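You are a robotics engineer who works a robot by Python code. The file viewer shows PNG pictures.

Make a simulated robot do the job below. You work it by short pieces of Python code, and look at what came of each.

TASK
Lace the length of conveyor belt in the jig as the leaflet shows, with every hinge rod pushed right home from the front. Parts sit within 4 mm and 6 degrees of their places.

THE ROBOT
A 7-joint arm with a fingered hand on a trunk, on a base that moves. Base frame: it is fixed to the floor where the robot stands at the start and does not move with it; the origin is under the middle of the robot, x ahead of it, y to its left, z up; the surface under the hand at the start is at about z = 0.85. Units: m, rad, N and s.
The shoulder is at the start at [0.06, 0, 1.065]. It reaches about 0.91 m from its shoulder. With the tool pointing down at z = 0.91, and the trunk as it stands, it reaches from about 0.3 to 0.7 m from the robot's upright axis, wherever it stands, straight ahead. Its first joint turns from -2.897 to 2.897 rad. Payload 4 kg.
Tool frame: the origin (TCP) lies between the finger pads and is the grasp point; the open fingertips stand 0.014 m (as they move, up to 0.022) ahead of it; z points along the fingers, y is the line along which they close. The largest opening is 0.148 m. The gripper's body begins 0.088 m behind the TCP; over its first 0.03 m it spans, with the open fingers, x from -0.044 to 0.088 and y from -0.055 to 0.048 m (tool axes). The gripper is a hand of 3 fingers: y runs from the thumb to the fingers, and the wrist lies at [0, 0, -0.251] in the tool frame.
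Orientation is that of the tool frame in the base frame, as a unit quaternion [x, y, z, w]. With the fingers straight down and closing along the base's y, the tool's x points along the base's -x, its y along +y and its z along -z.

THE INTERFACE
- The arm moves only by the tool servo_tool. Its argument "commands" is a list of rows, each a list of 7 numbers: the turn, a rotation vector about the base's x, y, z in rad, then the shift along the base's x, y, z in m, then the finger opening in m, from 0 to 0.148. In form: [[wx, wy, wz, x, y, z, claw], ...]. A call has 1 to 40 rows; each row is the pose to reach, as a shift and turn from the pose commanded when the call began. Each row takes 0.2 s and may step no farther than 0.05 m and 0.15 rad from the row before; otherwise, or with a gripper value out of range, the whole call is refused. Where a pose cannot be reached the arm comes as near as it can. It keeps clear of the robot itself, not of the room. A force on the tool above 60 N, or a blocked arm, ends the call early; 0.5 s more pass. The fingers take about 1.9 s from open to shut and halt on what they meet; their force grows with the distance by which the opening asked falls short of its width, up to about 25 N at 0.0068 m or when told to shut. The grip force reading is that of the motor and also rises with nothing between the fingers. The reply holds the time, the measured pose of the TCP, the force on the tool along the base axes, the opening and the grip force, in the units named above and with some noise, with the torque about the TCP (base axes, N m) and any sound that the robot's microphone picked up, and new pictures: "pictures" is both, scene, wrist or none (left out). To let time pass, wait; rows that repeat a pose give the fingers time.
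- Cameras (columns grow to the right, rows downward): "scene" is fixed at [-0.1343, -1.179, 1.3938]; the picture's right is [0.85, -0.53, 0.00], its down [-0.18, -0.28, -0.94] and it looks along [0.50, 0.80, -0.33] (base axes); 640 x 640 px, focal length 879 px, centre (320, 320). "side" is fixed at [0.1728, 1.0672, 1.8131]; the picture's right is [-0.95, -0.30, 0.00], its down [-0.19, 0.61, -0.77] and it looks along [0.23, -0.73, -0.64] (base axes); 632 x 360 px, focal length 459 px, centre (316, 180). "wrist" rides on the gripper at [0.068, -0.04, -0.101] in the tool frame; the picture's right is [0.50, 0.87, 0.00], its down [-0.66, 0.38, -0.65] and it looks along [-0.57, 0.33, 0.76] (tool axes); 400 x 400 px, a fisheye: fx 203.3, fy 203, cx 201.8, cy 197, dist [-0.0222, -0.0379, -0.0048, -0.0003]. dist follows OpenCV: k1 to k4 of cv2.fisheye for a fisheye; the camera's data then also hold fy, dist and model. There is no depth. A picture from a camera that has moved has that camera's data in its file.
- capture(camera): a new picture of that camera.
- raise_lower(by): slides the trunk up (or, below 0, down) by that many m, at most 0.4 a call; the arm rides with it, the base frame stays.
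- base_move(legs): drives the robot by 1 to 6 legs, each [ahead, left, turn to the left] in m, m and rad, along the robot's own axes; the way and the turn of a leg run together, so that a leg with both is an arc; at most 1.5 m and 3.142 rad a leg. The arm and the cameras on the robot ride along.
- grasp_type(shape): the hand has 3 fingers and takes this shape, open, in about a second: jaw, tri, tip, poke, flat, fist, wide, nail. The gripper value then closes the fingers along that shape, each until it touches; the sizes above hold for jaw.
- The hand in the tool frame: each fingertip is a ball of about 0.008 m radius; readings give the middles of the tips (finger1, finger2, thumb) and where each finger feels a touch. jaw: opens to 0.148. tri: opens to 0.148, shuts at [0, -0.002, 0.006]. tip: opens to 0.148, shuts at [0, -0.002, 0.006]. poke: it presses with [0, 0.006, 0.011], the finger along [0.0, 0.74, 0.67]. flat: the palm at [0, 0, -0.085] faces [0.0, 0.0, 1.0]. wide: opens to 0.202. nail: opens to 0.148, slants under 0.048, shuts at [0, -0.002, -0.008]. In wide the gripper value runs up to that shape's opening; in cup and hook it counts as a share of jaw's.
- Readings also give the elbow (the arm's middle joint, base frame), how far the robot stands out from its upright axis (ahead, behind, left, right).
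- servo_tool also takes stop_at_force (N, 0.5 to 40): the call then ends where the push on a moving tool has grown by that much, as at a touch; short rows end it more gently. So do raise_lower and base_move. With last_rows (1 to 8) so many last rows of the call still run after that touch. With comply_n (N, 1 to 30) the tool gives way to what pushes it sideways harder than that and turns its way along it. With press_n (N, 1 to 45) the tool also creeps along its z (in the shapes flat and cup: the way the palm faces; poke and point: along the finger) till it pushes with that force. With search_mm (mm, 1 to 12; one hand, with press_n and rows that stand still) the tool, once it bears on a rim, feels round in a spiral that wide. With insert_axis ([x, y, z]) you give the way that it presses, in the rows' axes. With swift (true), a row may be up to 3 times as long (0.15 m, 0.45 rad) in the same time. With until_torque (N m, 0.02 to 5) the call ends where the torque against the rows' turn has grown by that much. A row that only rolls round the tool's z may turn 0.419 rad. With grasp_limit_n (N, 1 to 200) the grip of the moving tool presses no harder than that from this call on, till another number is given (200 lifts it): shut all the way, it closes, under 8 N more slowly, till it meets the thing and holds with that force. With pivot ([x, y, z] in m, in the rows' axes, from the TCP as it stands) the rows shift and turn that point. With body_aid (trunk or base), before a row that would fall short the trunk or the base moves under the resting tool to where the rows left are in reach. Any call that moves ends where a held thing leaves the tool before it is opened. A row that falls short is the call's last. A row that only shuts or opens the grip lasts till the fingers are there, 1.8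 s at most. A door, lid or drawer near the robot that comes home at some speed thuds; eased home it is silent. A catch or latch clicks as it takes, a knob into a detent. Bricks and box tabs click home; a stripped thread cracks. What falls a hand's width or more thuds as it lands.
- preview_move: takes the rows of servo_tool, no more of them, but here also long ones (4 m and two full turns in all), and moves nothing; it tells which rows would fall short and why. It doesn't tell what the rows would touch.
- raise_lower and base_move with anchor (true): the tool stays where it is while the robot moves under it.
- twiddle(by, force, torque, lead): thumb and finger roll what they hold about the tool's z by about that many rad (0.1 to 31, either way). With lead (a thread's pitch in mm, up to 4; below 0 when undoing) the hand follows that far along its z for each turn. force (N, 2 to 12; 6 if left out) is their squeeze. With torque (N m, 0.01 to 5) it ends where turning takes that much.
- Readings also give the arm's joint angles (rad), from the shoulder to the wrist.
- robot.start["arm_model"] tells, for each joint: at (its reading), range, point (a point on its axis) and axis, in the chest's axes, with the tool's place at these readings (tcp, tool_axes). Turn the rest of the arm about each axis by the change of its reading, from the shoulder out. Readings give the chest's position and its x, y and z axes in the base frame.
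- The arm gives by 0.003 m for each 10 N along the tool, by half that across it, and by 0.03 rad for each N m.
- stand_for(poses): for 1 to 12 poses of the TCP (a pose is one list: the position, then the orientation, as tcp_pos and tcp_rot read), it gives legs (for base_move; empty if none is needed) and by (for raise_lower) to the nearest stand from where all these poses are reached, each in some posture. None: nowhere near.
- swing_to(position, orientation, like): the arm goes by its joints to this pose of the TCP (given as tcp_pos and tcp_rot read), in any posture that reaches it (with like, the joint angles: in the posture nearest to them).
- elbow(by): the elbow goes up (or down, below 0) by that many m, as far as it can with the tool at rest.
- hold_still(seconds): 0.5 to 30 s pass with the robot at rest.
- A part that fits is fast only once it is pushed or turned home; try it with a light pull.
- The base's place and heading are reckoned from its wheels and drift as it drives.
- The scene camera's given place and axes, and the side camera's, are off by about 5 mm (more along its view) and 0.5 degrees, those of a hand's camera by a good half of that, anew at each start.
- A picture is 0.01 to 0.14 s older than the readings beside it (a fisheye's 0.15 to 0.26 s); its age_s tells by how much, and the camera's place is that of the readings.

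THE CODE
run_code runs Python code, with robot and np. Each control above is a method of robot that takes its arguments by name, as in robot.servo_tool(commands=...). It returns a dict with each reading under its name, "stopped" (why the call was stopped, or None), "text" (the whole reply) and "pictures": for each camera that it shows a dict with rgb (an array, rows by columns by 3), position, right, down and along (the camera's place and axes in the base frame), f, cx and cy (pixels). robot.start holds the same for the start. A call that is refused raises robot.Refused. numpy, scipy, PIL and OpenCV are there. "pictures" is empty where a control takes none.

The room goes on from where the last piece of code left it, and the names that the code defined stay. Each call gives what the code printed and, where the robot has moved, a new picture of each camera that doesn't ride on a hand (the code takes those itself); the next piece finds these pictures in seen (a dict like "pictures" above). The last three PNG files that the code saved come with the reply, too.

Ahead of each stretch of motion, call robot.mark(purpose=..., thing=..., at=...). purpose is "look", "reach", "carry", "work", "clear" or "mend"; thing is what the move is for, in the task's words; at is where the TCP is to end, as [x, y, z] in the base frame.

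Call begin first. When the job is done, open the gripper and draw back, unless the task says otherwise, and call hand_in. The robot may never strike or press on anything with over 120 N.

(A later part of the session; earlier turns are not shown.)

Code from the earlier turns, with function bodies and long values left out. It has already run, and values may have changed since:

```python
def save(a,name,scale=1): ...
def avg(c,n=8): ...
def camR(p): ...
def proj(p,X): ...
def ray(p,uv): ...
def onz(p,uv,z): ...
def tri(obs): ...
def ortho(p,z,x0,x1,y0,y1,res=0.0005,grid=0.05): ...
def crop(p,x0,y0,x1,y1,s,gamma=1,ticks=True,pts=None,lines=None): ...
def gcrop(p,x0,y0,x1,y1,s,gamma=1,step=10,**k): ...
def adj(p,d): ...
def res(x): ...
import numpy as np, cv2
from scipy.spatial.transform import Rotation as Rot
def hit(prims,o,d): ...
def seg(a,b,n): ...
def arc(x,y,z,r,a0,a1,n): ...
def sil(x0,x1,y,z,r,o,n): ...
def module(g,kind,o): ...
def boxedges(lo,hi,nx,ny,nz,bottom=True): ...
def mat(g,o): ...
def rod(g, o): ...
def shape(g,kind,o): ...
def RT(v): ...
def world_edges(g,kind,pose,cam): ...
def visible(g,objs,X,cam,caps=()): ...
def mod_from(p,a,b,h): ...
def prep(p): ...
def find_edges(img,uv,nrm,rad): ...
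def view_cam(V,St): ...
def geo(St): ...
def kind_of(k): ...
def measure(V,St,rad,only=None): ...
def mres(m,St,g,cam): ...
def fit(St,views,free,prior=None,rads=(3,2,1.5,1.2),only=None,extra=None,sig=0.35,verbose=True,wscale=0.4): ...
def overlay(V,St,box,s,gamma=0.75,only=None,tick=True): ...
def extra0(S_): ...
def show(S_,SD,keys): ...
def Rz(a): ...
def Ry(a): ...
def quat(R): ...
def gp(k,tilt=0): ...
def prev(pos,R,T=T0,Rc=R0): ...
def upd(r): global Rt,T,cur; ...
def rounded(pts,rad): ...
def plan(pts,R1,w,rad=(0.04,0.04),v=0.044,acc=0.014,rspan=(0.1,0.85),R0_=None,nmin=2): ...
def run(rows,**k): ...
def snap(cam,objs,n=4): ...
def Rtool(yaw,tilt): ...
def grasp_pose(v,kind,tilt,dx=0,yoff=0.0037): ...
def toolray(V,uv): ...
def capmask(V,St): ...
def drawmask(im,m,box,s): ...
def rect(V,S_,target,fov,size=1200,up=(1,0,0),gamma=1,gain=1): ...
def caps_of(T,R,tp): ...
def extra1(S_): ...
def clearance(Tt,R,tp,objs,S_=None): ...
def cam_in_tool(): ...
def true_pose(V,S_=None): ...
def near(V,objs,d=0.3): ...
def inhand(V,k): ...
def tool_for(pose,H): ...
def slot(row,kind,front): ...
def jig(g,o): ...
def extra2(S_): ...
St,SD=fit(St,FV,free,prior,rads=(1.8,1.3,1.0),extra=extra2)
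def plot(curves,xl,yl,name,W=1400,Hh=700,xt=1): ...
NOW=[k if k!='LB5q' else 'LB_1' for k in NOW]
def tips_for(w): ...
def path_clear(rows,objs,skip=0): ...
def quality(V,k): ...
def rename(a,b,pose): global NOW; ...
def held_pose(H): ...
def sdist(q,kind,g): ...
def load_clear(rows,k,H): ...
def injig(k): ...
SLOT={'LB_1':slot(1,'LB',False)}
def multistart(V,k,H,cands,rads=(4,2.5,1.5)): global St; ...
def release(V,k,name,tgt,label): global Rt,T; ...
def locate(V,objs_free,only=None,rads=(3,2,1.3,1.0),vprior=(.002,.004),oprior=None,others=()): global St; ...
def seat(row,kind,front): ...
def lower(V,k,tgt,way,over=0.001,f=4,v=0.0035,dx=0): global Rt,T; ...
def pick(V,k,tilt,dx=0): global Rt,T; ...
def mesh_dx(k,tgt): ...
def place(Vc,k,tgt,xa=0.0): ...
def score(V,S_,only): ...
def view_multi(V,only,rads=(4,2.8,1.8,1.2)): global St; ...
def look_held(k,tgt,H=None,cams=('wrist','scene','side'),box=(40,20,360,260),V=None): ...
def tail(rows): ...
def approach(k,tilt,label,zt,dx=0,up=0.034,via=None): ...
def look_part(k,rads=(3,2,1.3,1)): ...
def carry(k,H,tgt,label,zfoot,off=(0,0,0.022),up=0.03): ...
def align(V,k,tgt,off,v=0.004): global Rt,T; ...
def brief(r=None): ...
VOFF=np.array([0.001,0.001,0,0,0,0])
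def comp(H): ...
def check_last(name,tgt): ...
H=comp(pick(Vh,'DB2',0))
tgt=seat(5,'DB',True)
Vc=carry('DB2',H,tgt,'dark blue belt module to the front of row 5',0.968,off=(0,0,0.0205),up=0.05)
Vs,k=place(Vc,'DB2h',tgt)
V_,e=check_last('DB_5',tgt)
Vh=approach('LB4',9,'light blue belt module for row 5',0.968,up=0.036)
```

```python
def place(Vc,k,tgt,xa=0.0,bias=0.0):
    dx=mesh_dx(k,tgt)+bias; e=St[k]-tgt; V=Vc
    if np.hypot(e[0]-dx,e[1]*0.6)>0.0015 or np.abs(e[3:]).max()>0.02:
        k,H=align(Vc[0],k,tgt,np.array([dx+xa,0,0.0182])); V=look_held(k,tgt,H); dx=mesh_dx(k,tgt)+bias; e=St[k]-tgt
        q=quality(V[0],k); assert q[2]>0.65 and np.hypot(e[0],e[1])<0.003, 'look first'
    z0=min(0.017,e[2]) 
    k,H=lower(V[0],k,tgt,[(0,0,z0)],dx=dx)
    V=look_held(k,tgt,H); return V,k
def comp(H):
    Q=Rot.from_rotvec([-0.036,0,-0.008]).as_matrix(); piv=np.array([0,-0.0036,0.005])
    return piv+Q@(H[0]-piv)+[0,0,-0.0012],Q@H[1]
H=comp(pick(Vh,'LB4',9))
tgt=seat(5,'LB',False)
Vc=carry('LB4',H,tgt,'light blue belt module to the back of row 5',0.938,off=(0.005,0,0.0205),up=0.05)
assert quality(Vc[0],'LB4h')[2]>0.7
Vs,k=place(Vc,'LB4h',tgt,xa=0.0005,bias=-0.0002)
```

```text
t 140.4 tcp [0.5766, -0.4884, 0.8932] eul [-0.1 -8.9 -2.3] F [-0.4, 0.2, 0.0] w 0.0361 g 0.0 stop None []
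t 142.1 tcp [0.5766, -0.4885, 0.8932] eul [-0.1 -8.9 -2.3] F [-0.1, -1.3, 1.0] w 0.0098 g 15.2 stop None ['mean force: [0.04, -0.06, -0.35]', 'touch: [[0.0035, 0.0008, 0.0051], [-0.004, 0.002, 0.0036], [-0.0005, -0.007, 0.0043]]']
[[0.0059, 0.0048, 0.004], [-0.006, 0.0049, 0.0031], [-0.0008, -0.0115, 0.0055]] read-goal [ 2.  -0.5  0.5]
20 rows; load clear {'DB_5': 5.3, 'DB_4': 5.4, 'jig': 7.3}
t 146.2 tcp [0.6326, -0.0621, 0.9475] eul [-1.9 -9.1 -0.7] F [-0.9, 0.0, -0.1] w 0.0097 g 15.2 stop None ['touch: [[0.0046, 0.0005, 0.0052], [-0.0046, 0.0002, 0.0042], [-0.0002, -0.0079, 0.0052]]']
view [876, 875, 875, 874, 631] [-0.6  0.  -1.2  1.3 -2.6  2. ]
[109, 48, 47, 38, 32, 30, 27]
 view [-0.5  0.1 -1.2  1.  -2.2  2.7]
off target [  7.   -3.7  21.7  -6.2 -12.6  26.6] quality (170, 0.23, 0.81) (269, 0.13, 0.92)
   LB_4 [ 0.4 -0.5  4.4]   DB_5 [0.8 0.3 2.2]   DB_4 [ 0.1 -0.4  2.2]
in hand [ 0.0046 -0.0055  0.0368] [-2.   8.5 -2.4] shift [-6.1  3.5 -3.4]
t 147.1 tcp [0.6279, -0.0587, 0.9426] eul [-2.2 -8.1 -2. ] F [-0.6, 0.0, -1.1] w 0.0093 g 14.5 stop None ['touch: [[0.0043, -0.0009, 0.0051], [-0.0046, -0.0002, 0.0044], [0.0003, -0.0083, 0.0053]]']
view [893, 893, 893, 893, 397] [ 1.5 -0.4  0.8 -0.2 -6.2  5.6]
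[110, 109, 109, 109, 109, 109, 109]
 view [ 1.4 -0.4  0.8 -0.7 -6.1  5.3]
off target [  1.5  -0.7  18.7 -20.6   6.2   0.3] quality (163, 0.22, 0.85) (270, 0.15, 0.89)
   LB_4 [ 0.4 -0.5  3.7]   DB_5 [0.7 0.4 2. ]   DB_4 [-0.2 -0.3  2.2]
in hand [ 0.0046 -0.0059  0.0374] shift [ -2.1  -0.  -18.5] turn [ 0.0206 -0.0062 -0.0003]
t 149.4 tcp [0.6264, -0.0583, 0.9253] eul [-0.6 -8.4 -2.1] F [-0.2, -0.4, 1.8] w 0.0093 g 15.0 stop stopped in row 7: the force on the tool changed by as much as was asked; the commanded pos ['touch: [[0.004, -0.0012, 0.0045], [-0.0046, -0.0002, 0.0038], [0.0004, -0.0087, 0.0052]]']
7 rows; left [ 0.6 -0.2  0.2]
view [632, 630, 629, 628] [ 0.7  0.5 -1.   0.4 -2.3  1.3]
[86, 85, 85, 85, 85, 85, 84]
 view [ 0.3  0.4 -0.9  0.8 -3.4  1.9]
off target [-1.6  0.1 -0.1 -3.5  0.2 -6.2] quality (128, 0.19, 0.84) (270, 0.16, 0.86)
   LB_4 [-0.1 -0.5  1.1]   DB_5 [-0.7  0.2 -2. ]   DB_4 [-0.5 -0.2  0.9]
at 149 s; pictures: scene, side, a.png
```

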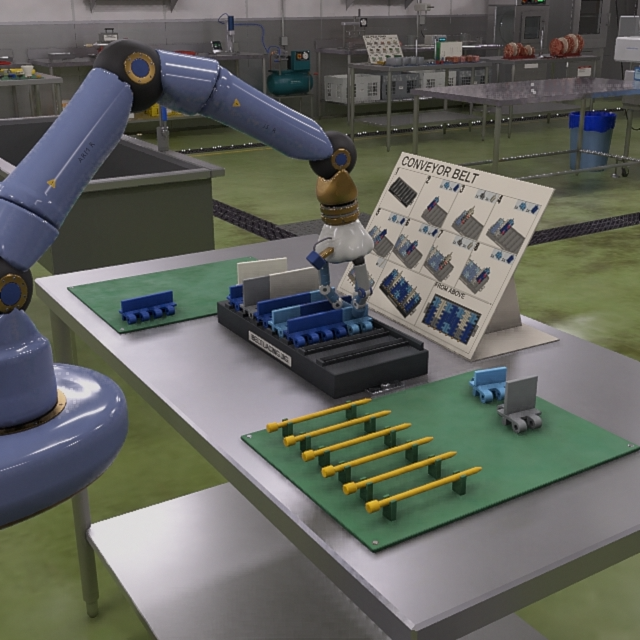

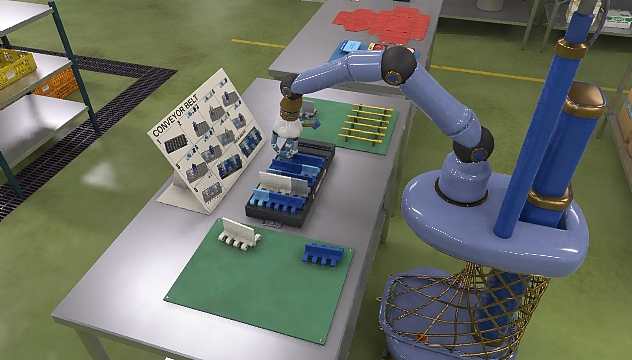

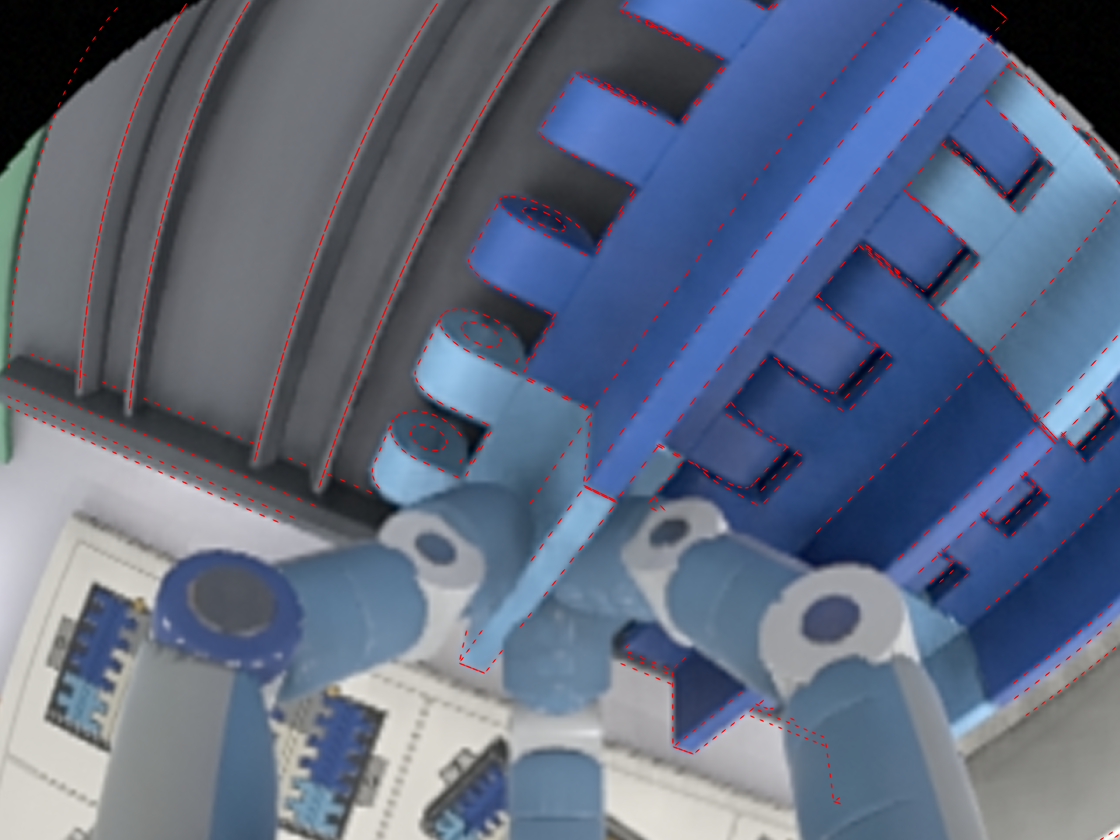

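```python
St['DB_5'][0]=SLOT['DB_5'][0]-0.0011
release(Vs[0],k,'LB_5',tgt,'light blue belt module in row 5')
V_,e=check_last('LB_5',tgt); assert abs(e[2])<0.8 and abs(e[1])<1
Vh=approach('WH1',18,'white flight module for row 6',0.99,up=0.045)
```

```text
t 151.0 tcp [0.6265, -0.058, 0.9253] eul [-0.7 -8.3 -2.1] F [-0.2, -0.5, -0.3] w 0.035 g 0.0 stop None ['mean force: [0.16, -0.08, 0.44]']
view [724, 724, 724, 724] [ 0.2  0.4 -0.9  1.4 -6.   0.3]
after release [-1.5  0.  -0.1 -2.8 -1.3 -6.5]
17 rows; clear {'LB_5': 10.4, 'DB_5': 10.8, 'WH1': 10.8}
t 154.6 tcp [0.6382, 0.2811, 0.9465] eul [  0.1 -17.6 -10.5] F [-0.4, 0.4, 0.0] w 0.035 g 0.1 stop None []
view [494, 494, 494, 493] [-1.   0.9  0.9  2.3 -0.  -2.2]
 view [-1.1  0.7  0.8  2.6 -0.7 -0.6]
moved [-0.1 -0.2  2.7] quality (471, 0.21, 0.85) read-true [-0. -1.  0.]
at 155 s; pictures: scene, side, a.png
```

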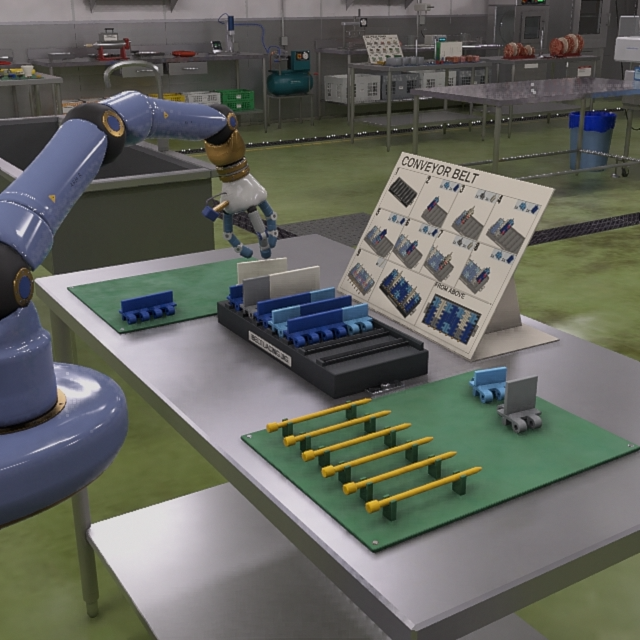

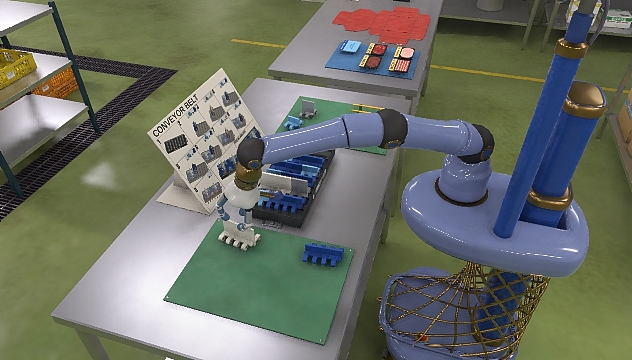

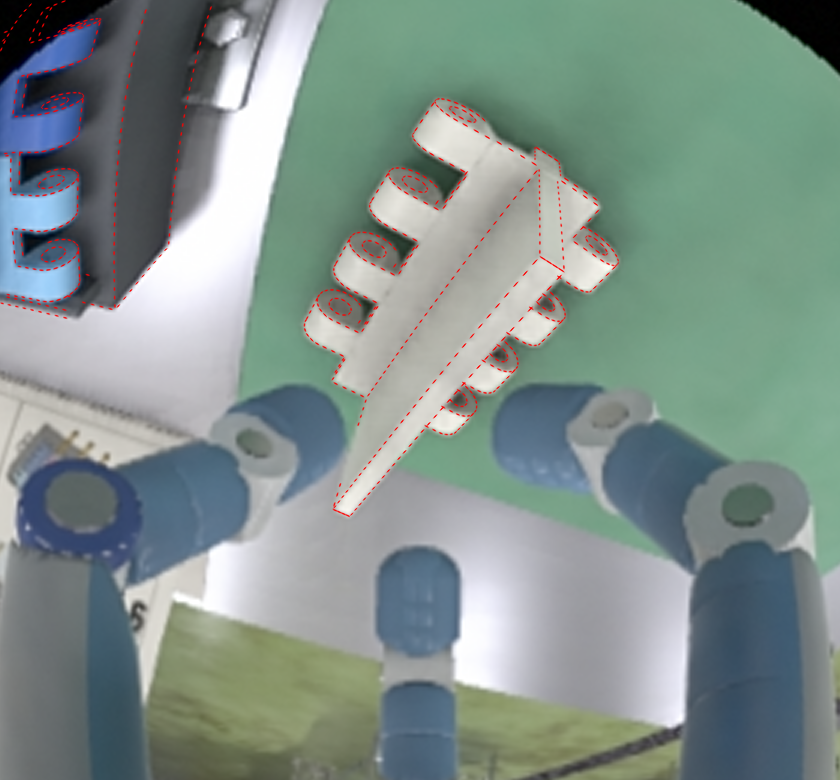

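```python
def mesh_dx(k,tgt):
    L=lambda o:0.0254 if o[:2] in('LB','GR') else 0.0508
    w=[(min(St[o][0]+L(o),tgt[0]+L(k))-max(St[o][0]-L(o),tgt[0]-L(k)),St[o][0]-SLOT[o][0]) for o in NOW if injig(o) and o!=k and 0.03<St[o][1]-tgt[1]<0.07]
    w=[a for a in w if a[0]>0.01]
    return float(np.clip(np.mean([a[1] for a in w]),-0.0008,0.0003)) if w else 0.0
H=comp(pick(Vh,'WH1',18))
tgt=seat(6,'WH',False)
Vc=carry('WH1',H,tgt,'white flight module to the back of row 6',0.968,off=(-0.001,0,0.0205),up=0.075)
assert quality(Vc[0],'WH1h')[2]>0.7
Vs,k=place(Vc,'WH1h',tgt)
```

```text
t 156.2 tcp [0.6384, 0.2807, 0.9021] eul [ -0.  -18.1 -10.1] F [-0.4, -0.9, -0.2] w 0.035 g 0.0 stop None []
t 158.1 tcp [0.6388, 0.2806, 0.9016] eul [ -0.  -18.1 -10.1] F [-0.6, 0.5, 1.0] w 0.0091 g 14.8 stop None ['mean force: [0.11, -0.17, 0.1]', 'touch: [[0.0045, 0.0023, 0.0037], [-0.0038, 0.0012, 0.0037], [-0.0001, -0.0057, 0.0047]]']
[[0.0067, 0.0056, 0.0028], [-0.0062, 0.0067, 0.003], [0.0003, -0.011, 0.0051]] read-goal [0.4 0.1 0.1]
21 rows; load clear {'LB_5': 4.9, 'DB_5': 5.1, 'jig': 9.0}
t 162.7 tcp [0.5998, -0.1125, 0.9543] eul [ -2.2 -18.1  -0.8] F [-0.3, -0.2, -1.8] w 0.0091 g 15.3 stop None ['touch: [-, -, [-0.0005, -0.005, 0.0053]]']
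view [686, 686, 686, 685] [ 0.5  0.7  0.5 -1.9 -1.7  1.2]
[228, 226, 226, 226, 225, 211, 125]
 view [ 0.5  0.6  0.4 -0.9 -1.7  1.1]
off target [-1.5 -0.8 20.4 14.2 -6.8  9.2] quality (345, 0.26, 0.78) (354, 0.16, 0.9)
   LB_5 [-1.5 -0.  -7.5]   DB_5 [-1.1  0.2  0.6]
in hand [ 0.0136 -0.0023  0.0441] shift [  1.1   1.4 -20.5] turn [-0.0142  0.0068 -0.0092]
t 164.6 tcp [0.6029, -0.1117, 0.9343] eul [ -3.  -17.6  -0.9] F [-1.1, -0.9, 2.4] w 0.0091 g 14.7 stop None ['touch: [-, -, [-0.0004, -0.0069, 0.0054]]']
8 rows; left [-1.2  0.5 -0.3]
view [582, 582, 581, 581] [ 0.2  1.   1.2 -0.6 -2.3 -0.3]
[214, 213, 213, 213, 213, 213, 213]
 view [ 0.2  0.9  1.1  0.7 -2.3 -0.7]
off target [ 0.7  0.5  0.3 -5.  -1.9 -0.9] quality (322, 0.36, 0.75) (304, 0.22, 0.88)
   LB_5 [-1.3 -0.1 -7.2]   DB_5 [-1.1  0.1  2.9]
at 165 s; pictures: scene, side, a.png
```

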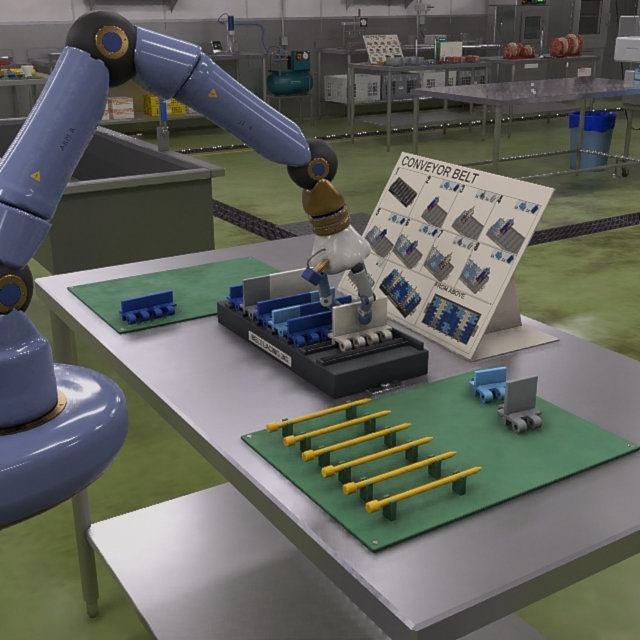

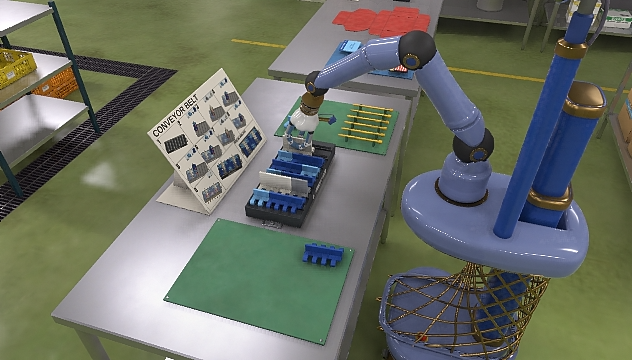

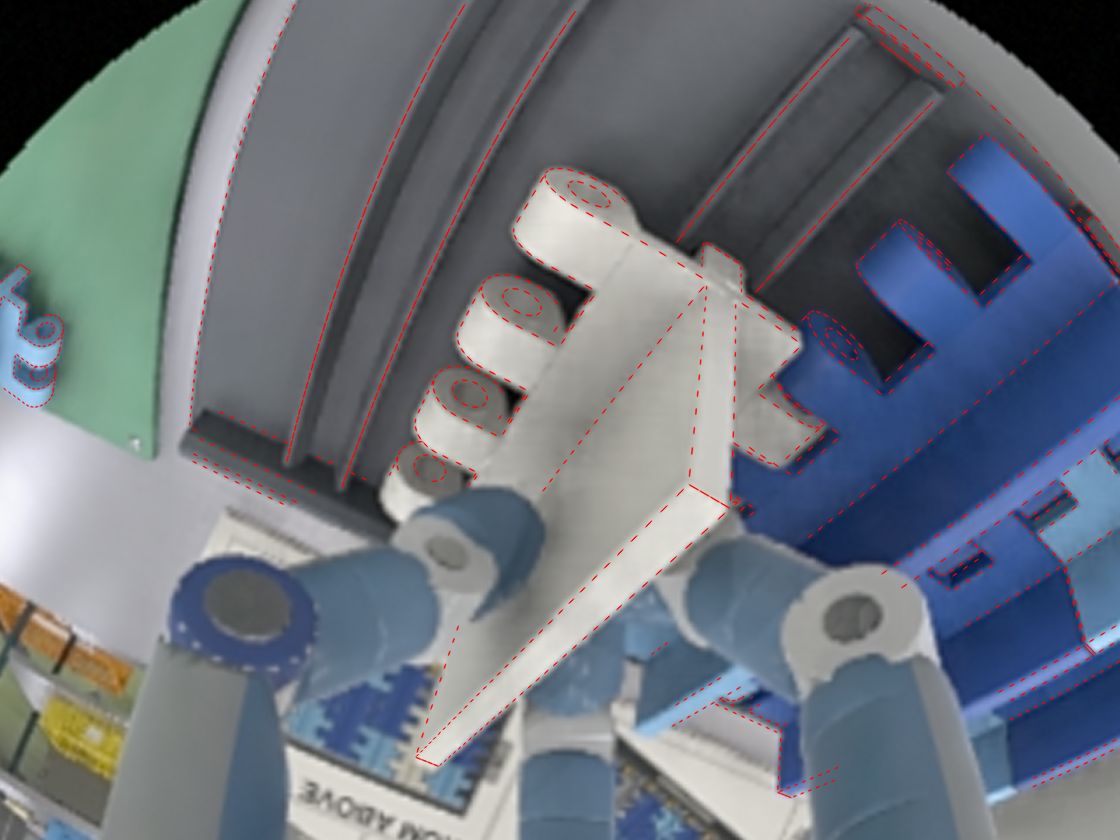

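```python
release(Vs[0],k,'WH_6',tgt,'white flight module in row 6')
V_,e=check_last('WH_6',tgt); assert abs(e[2])<0.8 and abs(e[1])<1
Vh=approach('GR2',18,'grey flight module for row 6',0.988,up=0.058)
```

```text
t 166.2 tcp [0.6029, -0.1115, 0.934] eul [ -3.  -17.6  -0.9] F [-0.4, 0.3, 0.2] w 0.0355 g 0.0 stop None ['mean force: [-0.14, -0.16, 0.54]']
view [579, 579, 579, 578] [ 0.3  0.7 -0.7  0.6 -4.  -0.7]
after release [ 0.1  0.1 -0.1 -4.  -1.7 -1.6]
15 rows; clear {'WH_6': 5.5, 'GR2': 10.8}
t 169.6 tcp [0.6599, -0.4089, 0.9435] eul [ -0.2 -18.2  -5.3] F [-0.1, -1.2, 0.8] w 0.036 g 0.1 stop None []
view [275, 275, 275, 275] [ 0.   0.4  0.1  2.5  0.8 -2.4]
 view [ 0.2  0.6  0.   2.1  0.8 -3. ]
moved [ 0.1  0.2 -3.8] quality (283, 0.2, 0.83) read-true [0.3 0.3 0.4]
at 170 s; pictures: scene, side, a.png
```

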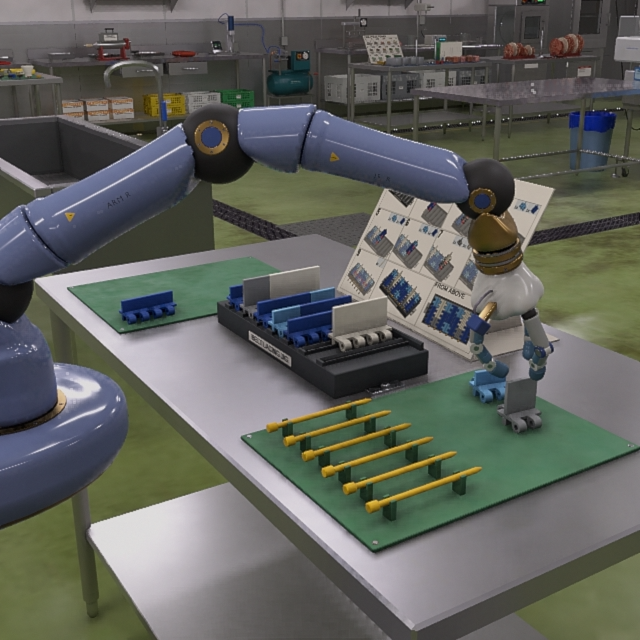

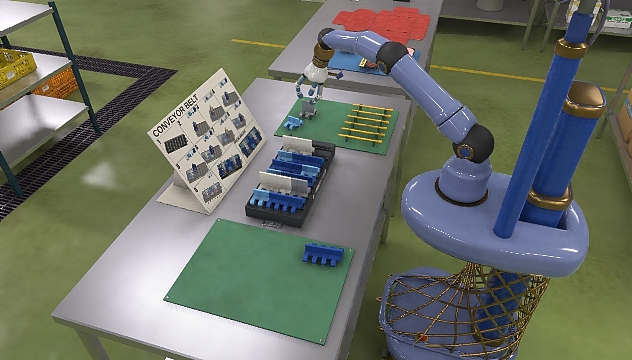

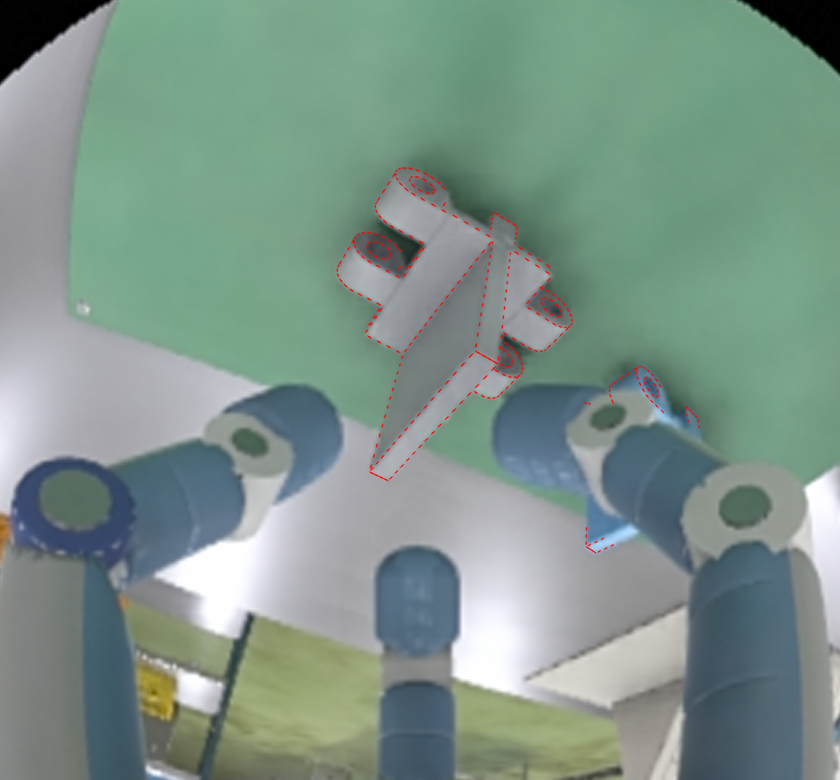

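```python
H=comp(pick(Vh,'GR2',18))
tgt=seat(6,'GR',True)
Vc=carry('GR2',H,tgt,'grey flight module to the front of row 6',0.966,off=(-0.006,0,0.0205),up=0.05)
assert quality(Vc[0],'GR2h')[2]>0.7
Vs,k=place(Vc,'GR2h',tgt,xa=-0.0002,bias=0.0004)
```

```text
t 170.9 tcp [0.659, -0.4087, 0.9015] eul [  0.1 -17.6  -5.8] F [0.0, 0.0, -0.6] w 0.036 g 0.1 stop None []
t 172.6 tcp [0.6591, -0.4087, 0.9017] eul [  0.1 -17.6  -5.8] F [0.5, 0.2, 0.3] w 0.0094 g 15.0 stop None ['mean force: [0.07, 0.01, 0.01]', 'touch: [[0.0047, 0.0013, 0.0039], [-0.0042, 0.0016, 0.004], [-0.0003, -0.0065, 0.0047]]']
[[0.0057, 0.0046, 0.0038], [-0.0059, 0.0047, 0.0042], [-0.0003, -0.0119, 0.005]] read-goal [0.4 1.  0.2]
19 rows; load clear {'WH_6': 5.3, 'DB_5': 4.9}
t 176.6 tcp [0.5189, -0.1126, 0.9564] eul [ -1.9 -18.   -0.6] F [-0.2, 0.5, -0.9] w 0.0098 g 15.5 stop None ['touch: [-, -, [0.0006, -0.0065, 0.0054]]']
view [650, 650, 650, 649] [-0.4  0.2 -1.   3.3 -5.4 -0.7]
[148, 148, 148, 147, 147, 67, 59]
 view [-0.3  0.2 -0.9  3.3 -4.4 -0.8]
off target [-6.5  0.2 22.4 30.9  4.5  2.9] quality (226, 0.23, 0.86) (564, 0.26, 0.71)
   LB_5 [-1.2  0.  -7.1]   DB_5 [-1.1  0.3  1.3]   WH_6 [-0.1  0.  -1.4]
in hand [ 0.0128 -0.0028  0.0433] [-3.9 18.4 -1.6] shift [ 5.8  1.2 -4.3]
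t 177.5 tcp [0.5251, -0.1098, 0.9525] eul [ -3.8 -17.8   0. ] F [-0.5, -0.8, -0.7] w 0.0098 g 14.9 stop None ['touch: [-, -, [-0.0001, -0.0069, 0.0055]]']
view [668, 667, 667, 667, 580] [-1.4 -0.8 -0.4  2.6 -5.2 -0.6]
[148, 148, 148, 148, 148, 148, 148]
 view [-1.4 -0.9 -0.4  3.  -5.1 -0.3]
off target [-1.4 -0.9 18.8 -3.7  7.5  3.7] quality (228, 0.24, 0.84) (570, 0.28, 0.71)
   LB_5 [-1.1  0.1 -7. ]   DB_5 [-1.   0.2  0.8]   WH_6 [-0.1  0.   0.3]
in hand [ 0.0127 -0.0027  0.0438] shift [  0.7   0.8 -18.8] turn [ 0.0037 -0.0075 -0.0037]
t 179.8 tcp [0.5254, -0.1111, 0.9344] eul [ -3.8 -18.4  -0.4] F [-0.3, -0.4, 1.3] w 0.0099 g 15.0 stop stopped in row 7: the force on the tool changed by as much as was asked; the commanded pos ['touch: [-, -, [0.0, -0.007, 0.0048]]']
7 rows; left [-0.9  0.6 -1.1]
view [676, 675, 675, 674] [ 0.5  0.3 -1.2  1.5 -4.4 -0.8]
[129, 129, 129, 129, 129, 129, 129]
 view [ 0.5  0.3 -1.2  1.3 -4.2 -1. ]
off target [-0.2 -0.  -0.1 -1.3 -4.  -6.9] quality (213, 0.21, 0.83) (580, 0.25, 0.75)
   LB_5 [-0.9  0.1 -7.2]   DB_5 [-1.1  0.2  0.1]   WH_6 [-0.2  0.1 -0.8]
at 180 s; pictures: scene, side, a.png
```

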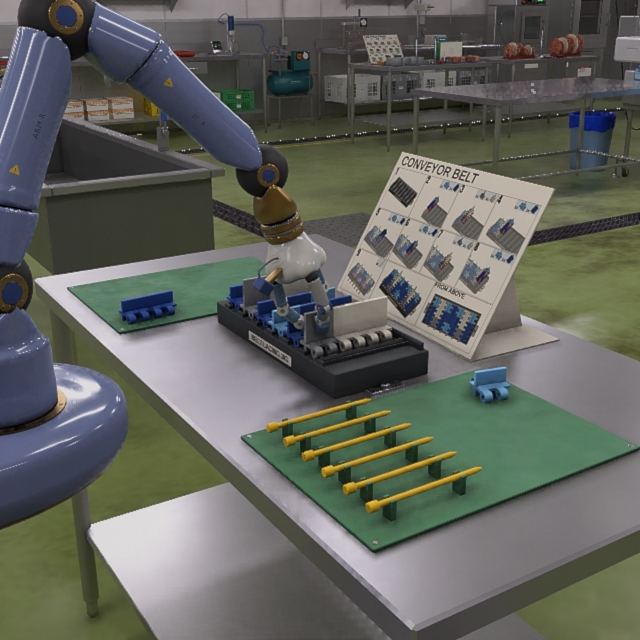

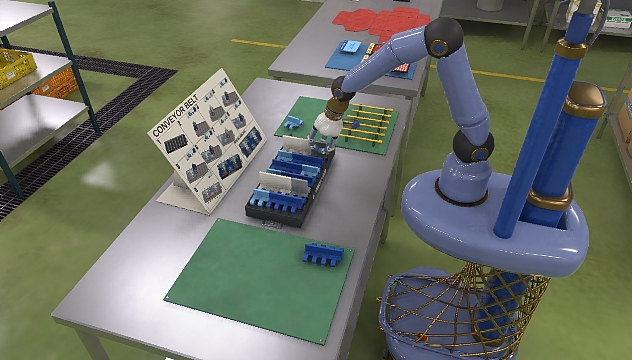

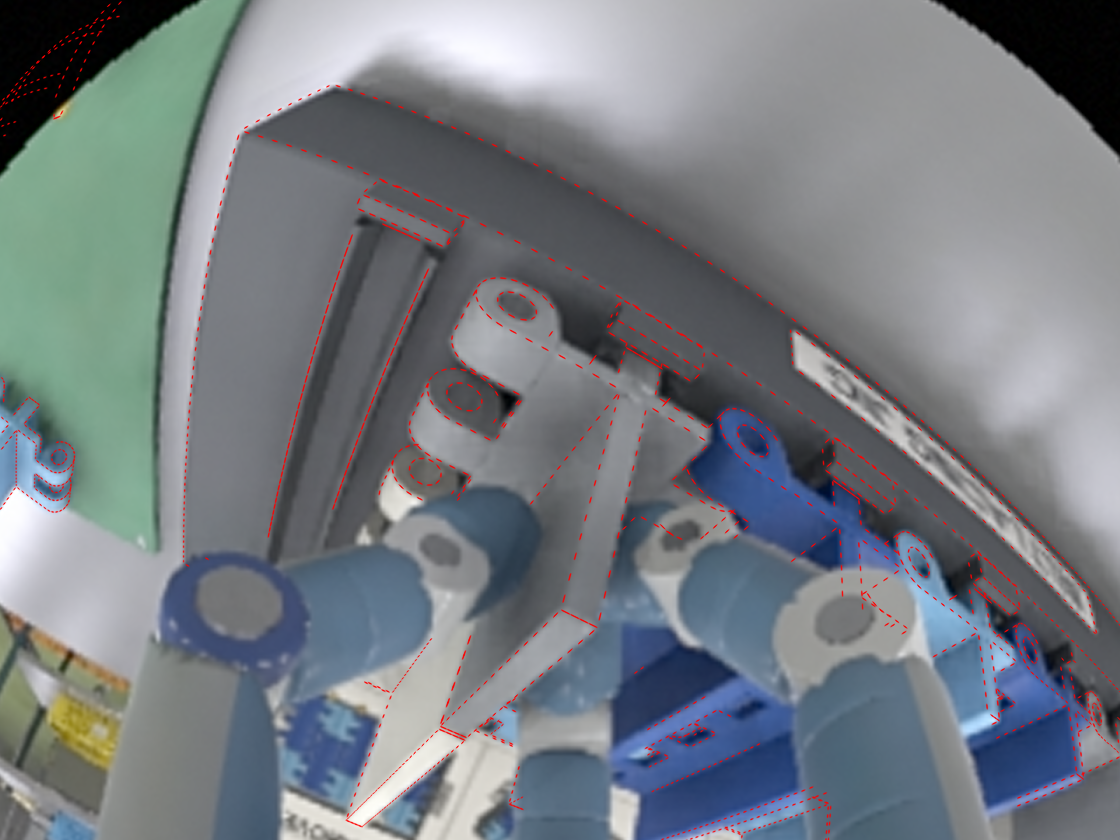

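```python
release(Vs[0],k,'GR_6',tgt,'grey flight module in row 6')
V_,e=check_last('GR_6',tgt); assert abs(e[2])<0.8 and abs(e[1])<1
Vh=approach('DB1',0,'dark blue belt module for row 7',0.992,up=0.06)
```

```text
t 181.2 tcp [0.5255, -0.1111, 0.934] eul [ -3.7 -18.3  -0.6] F [-1.2, 1.0, 0.2] w 0.0354 g 0.1 stop None ['mean force: [-0.1, -0.03, 0.61]']
view [667, 667, 666, 664] [ 0.5  0.2 -1.1  1.5 -2.6 -1.2]
after release [-0.3 -0.3 -0.  -2.6 -4.5 -6.5]
19 rows; clear {'GR_6': 5.9, 'WH_6': 5.9}
t 185.1 tcp [0.3985, 0.2734, 0.9207] eul [0.1 0.2 4.5] F [0.1, 0.0, 0.6] w 0.0364 g 0.0 stop None []
view [457, 456, 456, 455] [-0.3  0.6  1.1  2.4 -1.4 -2. ]
 view [ 0.4  0.2  1.   3.2 -0.4 -2.9]
moved [ 0.6 -0.4 -4.4] quality (405, 0.22, 0.83) read-true [-0.5 -0.5 -0.4]
at 185 s; pictures: scene, side, a.png
```

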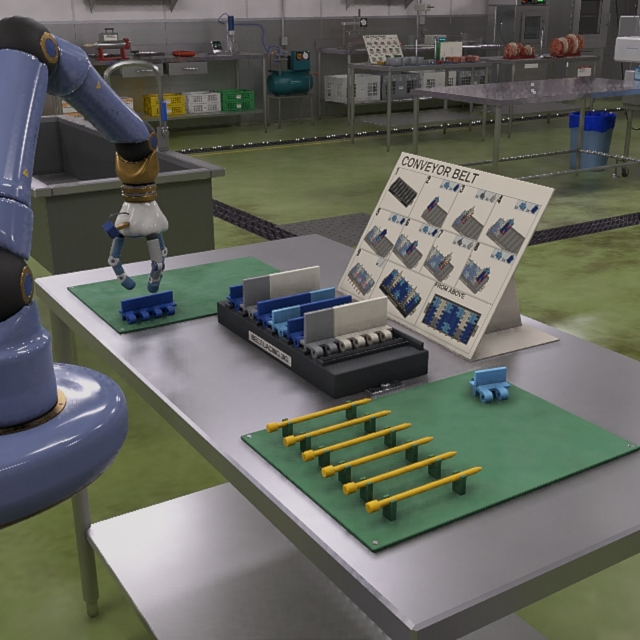

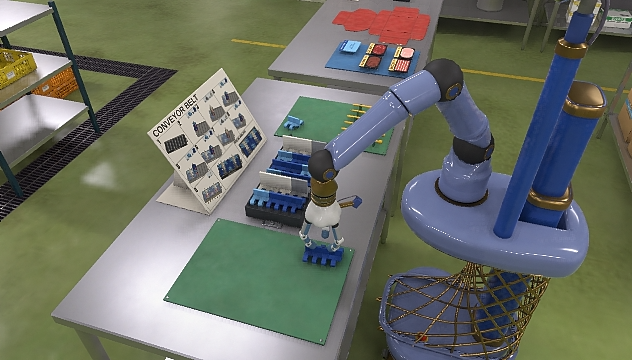

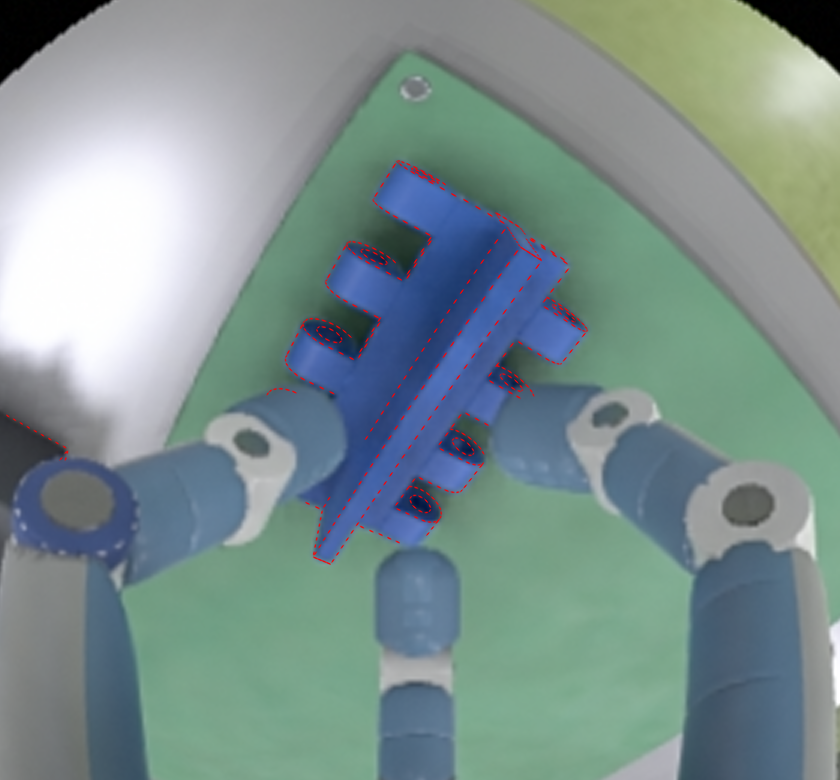

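```python
H=comp(pick(Vh,'DB1',0))
tgt=seat(7,'DB',True)
Vc=carry('DB1',H,tgt,'dark blue belt module to the front of row 7',0.968,off=(0,0,0.0205),up=0.03)
assert quality(Vc[0],'DB1h')[2]>0.7
Vs,k=place(Vc,'DB1h',tgt,bias=-0.0002)
```

```text
t 186.3 tcp [0.3977, 0.2715, 0.8937] eul [0.  0.3 3.9] F [-0.9, 0.4, -0.3] w 0.0364 g 0.1 stop None []
t 188.0 tcp [0.3977, 0.2714, 0.8935] eul [0.  0.3 3.9] F [0.6, -0.3, -0.1] w 0.0085 g 15.3 stop None ['mean force: [0.1, -0.12, 0.02]', 'touch: [[0.0049, 0.0022, 0.0036], [-0.0042, 0.0015, 0.0038], [-0.0008, -0.0058, 0.005]]']
[[0.0068, 0.0068, 0.0041], [-0.0062, 0.0078, 0.0037], [0.0003, -0.0099, 0.0064]] read-goal [ 0.5 -0.7  0.7]
22 rows; load clear {'GR_6': 5.1, 'WH_6': 4.9}
t 192.6 tcp [0.5507, -0.1637, 0.9462] eul [-2.3 -0.1 -0.5] F [0.2, 0.5, -0.9] w 0.0072 g 12.7 stop None ['touch: [[0.0036, 0.0022, 0.0045], [-0.0031, 0.0031, 0.0055], [-0.0002, -0.0047, 0.0059]]']
view [543, 542, 541, 541, 472] [ 0.2  0.7 -1.5  3.7 -5.4 -6.3]
[187, 187, 187, 186, 186, 186, 123]
 view [ 0.2  0.7 -1.6  4.3 -5.6 -6.2]
off target [-0.4  1.4 19.5 28.8 -8.7 -1.9] quality (303, 0.25, 0.8) (481, 0.33, 0.67)
   GR_6 [-0.5 -0.2 -3.7]   WH_6 [-0.1  0.2 -0.2]
in hand [ 0.0003 -0.0017  0.0382] [-3.6 -0.  -0.5] shift [ 0.3 -0.3 -1.4]
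t 193.4 tcp [0.551, -0.1636, 0.9449] eul [-4.   0.5  0.1] F [0.4, 0.3, -0.3] w 0.0076 g 13.4 stop None ['touch: [-, [-0.0027, 0.0024, 0.0046], [-0.0001, -0.0052, 0.0056]]']
view [540, 534, 507, 506, 505, 505, 499, 490, 489, 486, 470] [ 1.2  0.5 -0.6  4.1 -8.9 -5.7]
[186, 186, 186, 185, 184, 184, 181]
 view [ 1.3  0.4 -0.7  4.7 -8.8 -5.2]
off target [-1.  -1.  18.9 -0.3 -0.2 -3.1] quality (313, 0.26, 0.79) (486, 0.34, 0.68)
   GR_6 [-0.5 -0.1 -1.8]   WH_6 [ 0.1  0.3 -1.1]
in hand [ 0.0003 -0.0019  0.0381] shift [  0.6   0.9 -18.9] turn [0.0003 0.0002 0.0031]
t 195.7 tcp [0.5522, -0.1631, 0.9271] eul [-4.   0.5 -0. ] F [0.3, 0.3, 1.2] w 0.0077 g 13.7 stop stopped in row 7: the force on the tool changed by as much as was asked; the commanded pos ['touch: [-, [-0.0033, 0.0033, 0.0052], [0.0001, -0.0045, 0.0049]]']
7 rows; left [-0.2  0.8 -1.2]
view [557, 556, 556, 555, 540, 483] [ 0.9  0.6 -1.4  0.8 -7.8 -2.8]
[162, 161, 161, 161, 161, 161, 160]
 view [ 0.8  0.6 -1.4  1.2 -8.4 -2.9]
off target [-0.3 -0.4 -0.2 -6.  -3.   2. ] quality (278, 0.25, 0.76) (523, 0.36, 0.7)
   GR_6 [-0.6 -0.1 -0.9]   WH_6 [ 0.2  0.2 -3.3]
at 196 s; pictures: scene, side, a.png
```

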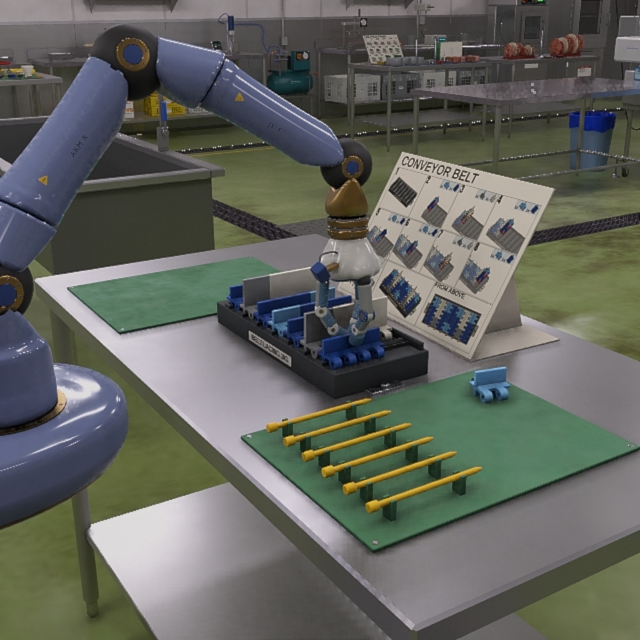

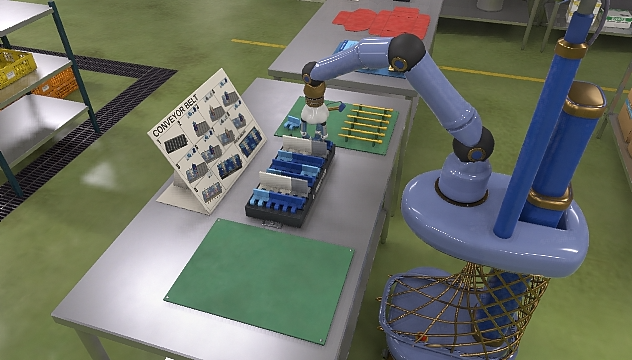

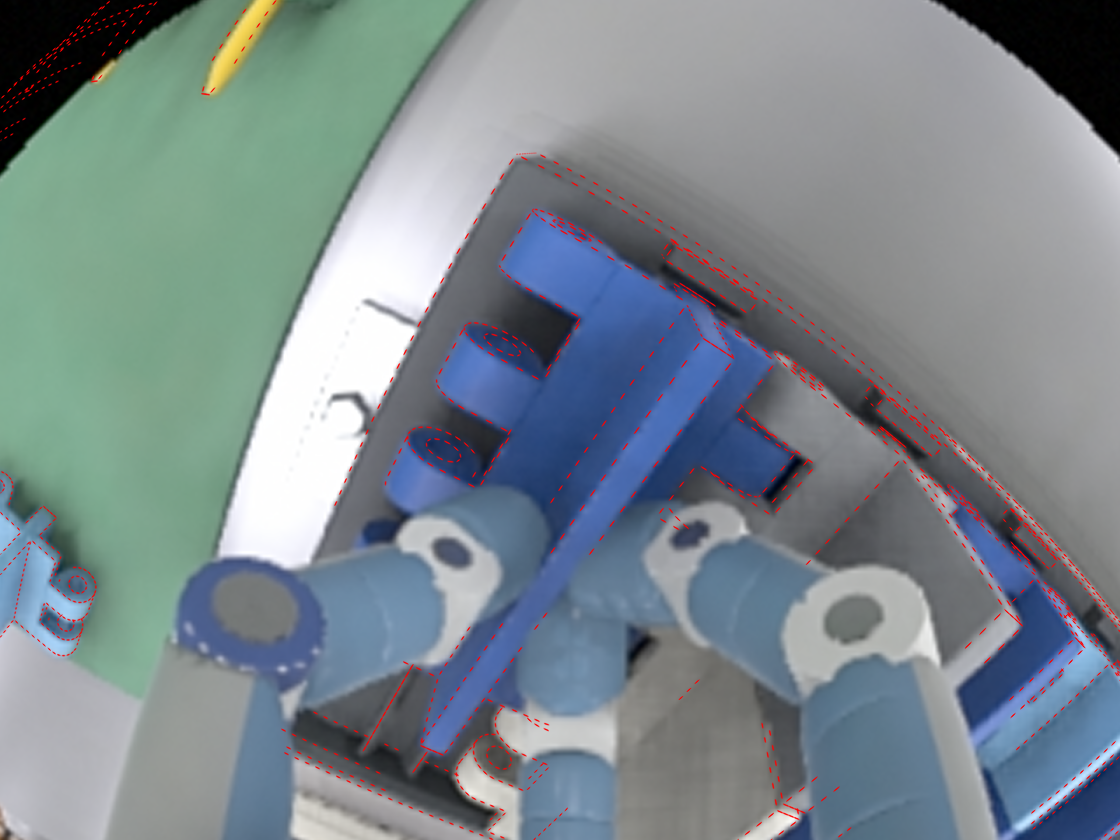

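```python
release(Vs[0],k,'DB_7',tgt,'dark blue belt module in row 7')
V_,e=check_last('DB_7',tgt); assert abs(e[2])<0.8 and abs(e[1])<1
Vh=approach('LB2',11,'light blue belt module for row 7',0.968,up=0.036)
```

```text
t 197.3 tcp [0.5523, -0.163, 0.9268] eul [-4.   0.5  0.1] F [0.2, 0.4, -0.3] w 0.0351 g 0.0 stop None ['mean force: [-0.16, 0.14, 0.59]']
view [559, 559, 557, 557, 501, 500] [ 0.8  0.6 -1.4  1.5 -8.5 -2.8]
after release [-0.3 -0.7 -0.2 -7.8 -2.3 -1. ]
13 rows; clear {'GR_6': 11.8, 'DB_7': 9.7, 'WH_6': 12.3, 'LB2': 13.6}
t 200.0 tcp [0.6895, -0.3198, 0.9211] eul [  0.2 -10.4 -12.4] F [-0.9, 1.0, 0.1] w 0.0355 g 0.1 stop None []
view [264, 264, 264, 264] [ 1.5  0.  -1.2 -0.6  1.  -3.7]
 view [ 1.7 -0.1 -0.9 -0.9 -0.7 -2. ]
moved [ 0.6 -0.2 -5.2] quality (252, 0.19, 0.87) read-true [-0.3 -0.2 -0.5]
at 200 s; pictures: scene, side, a.png
```

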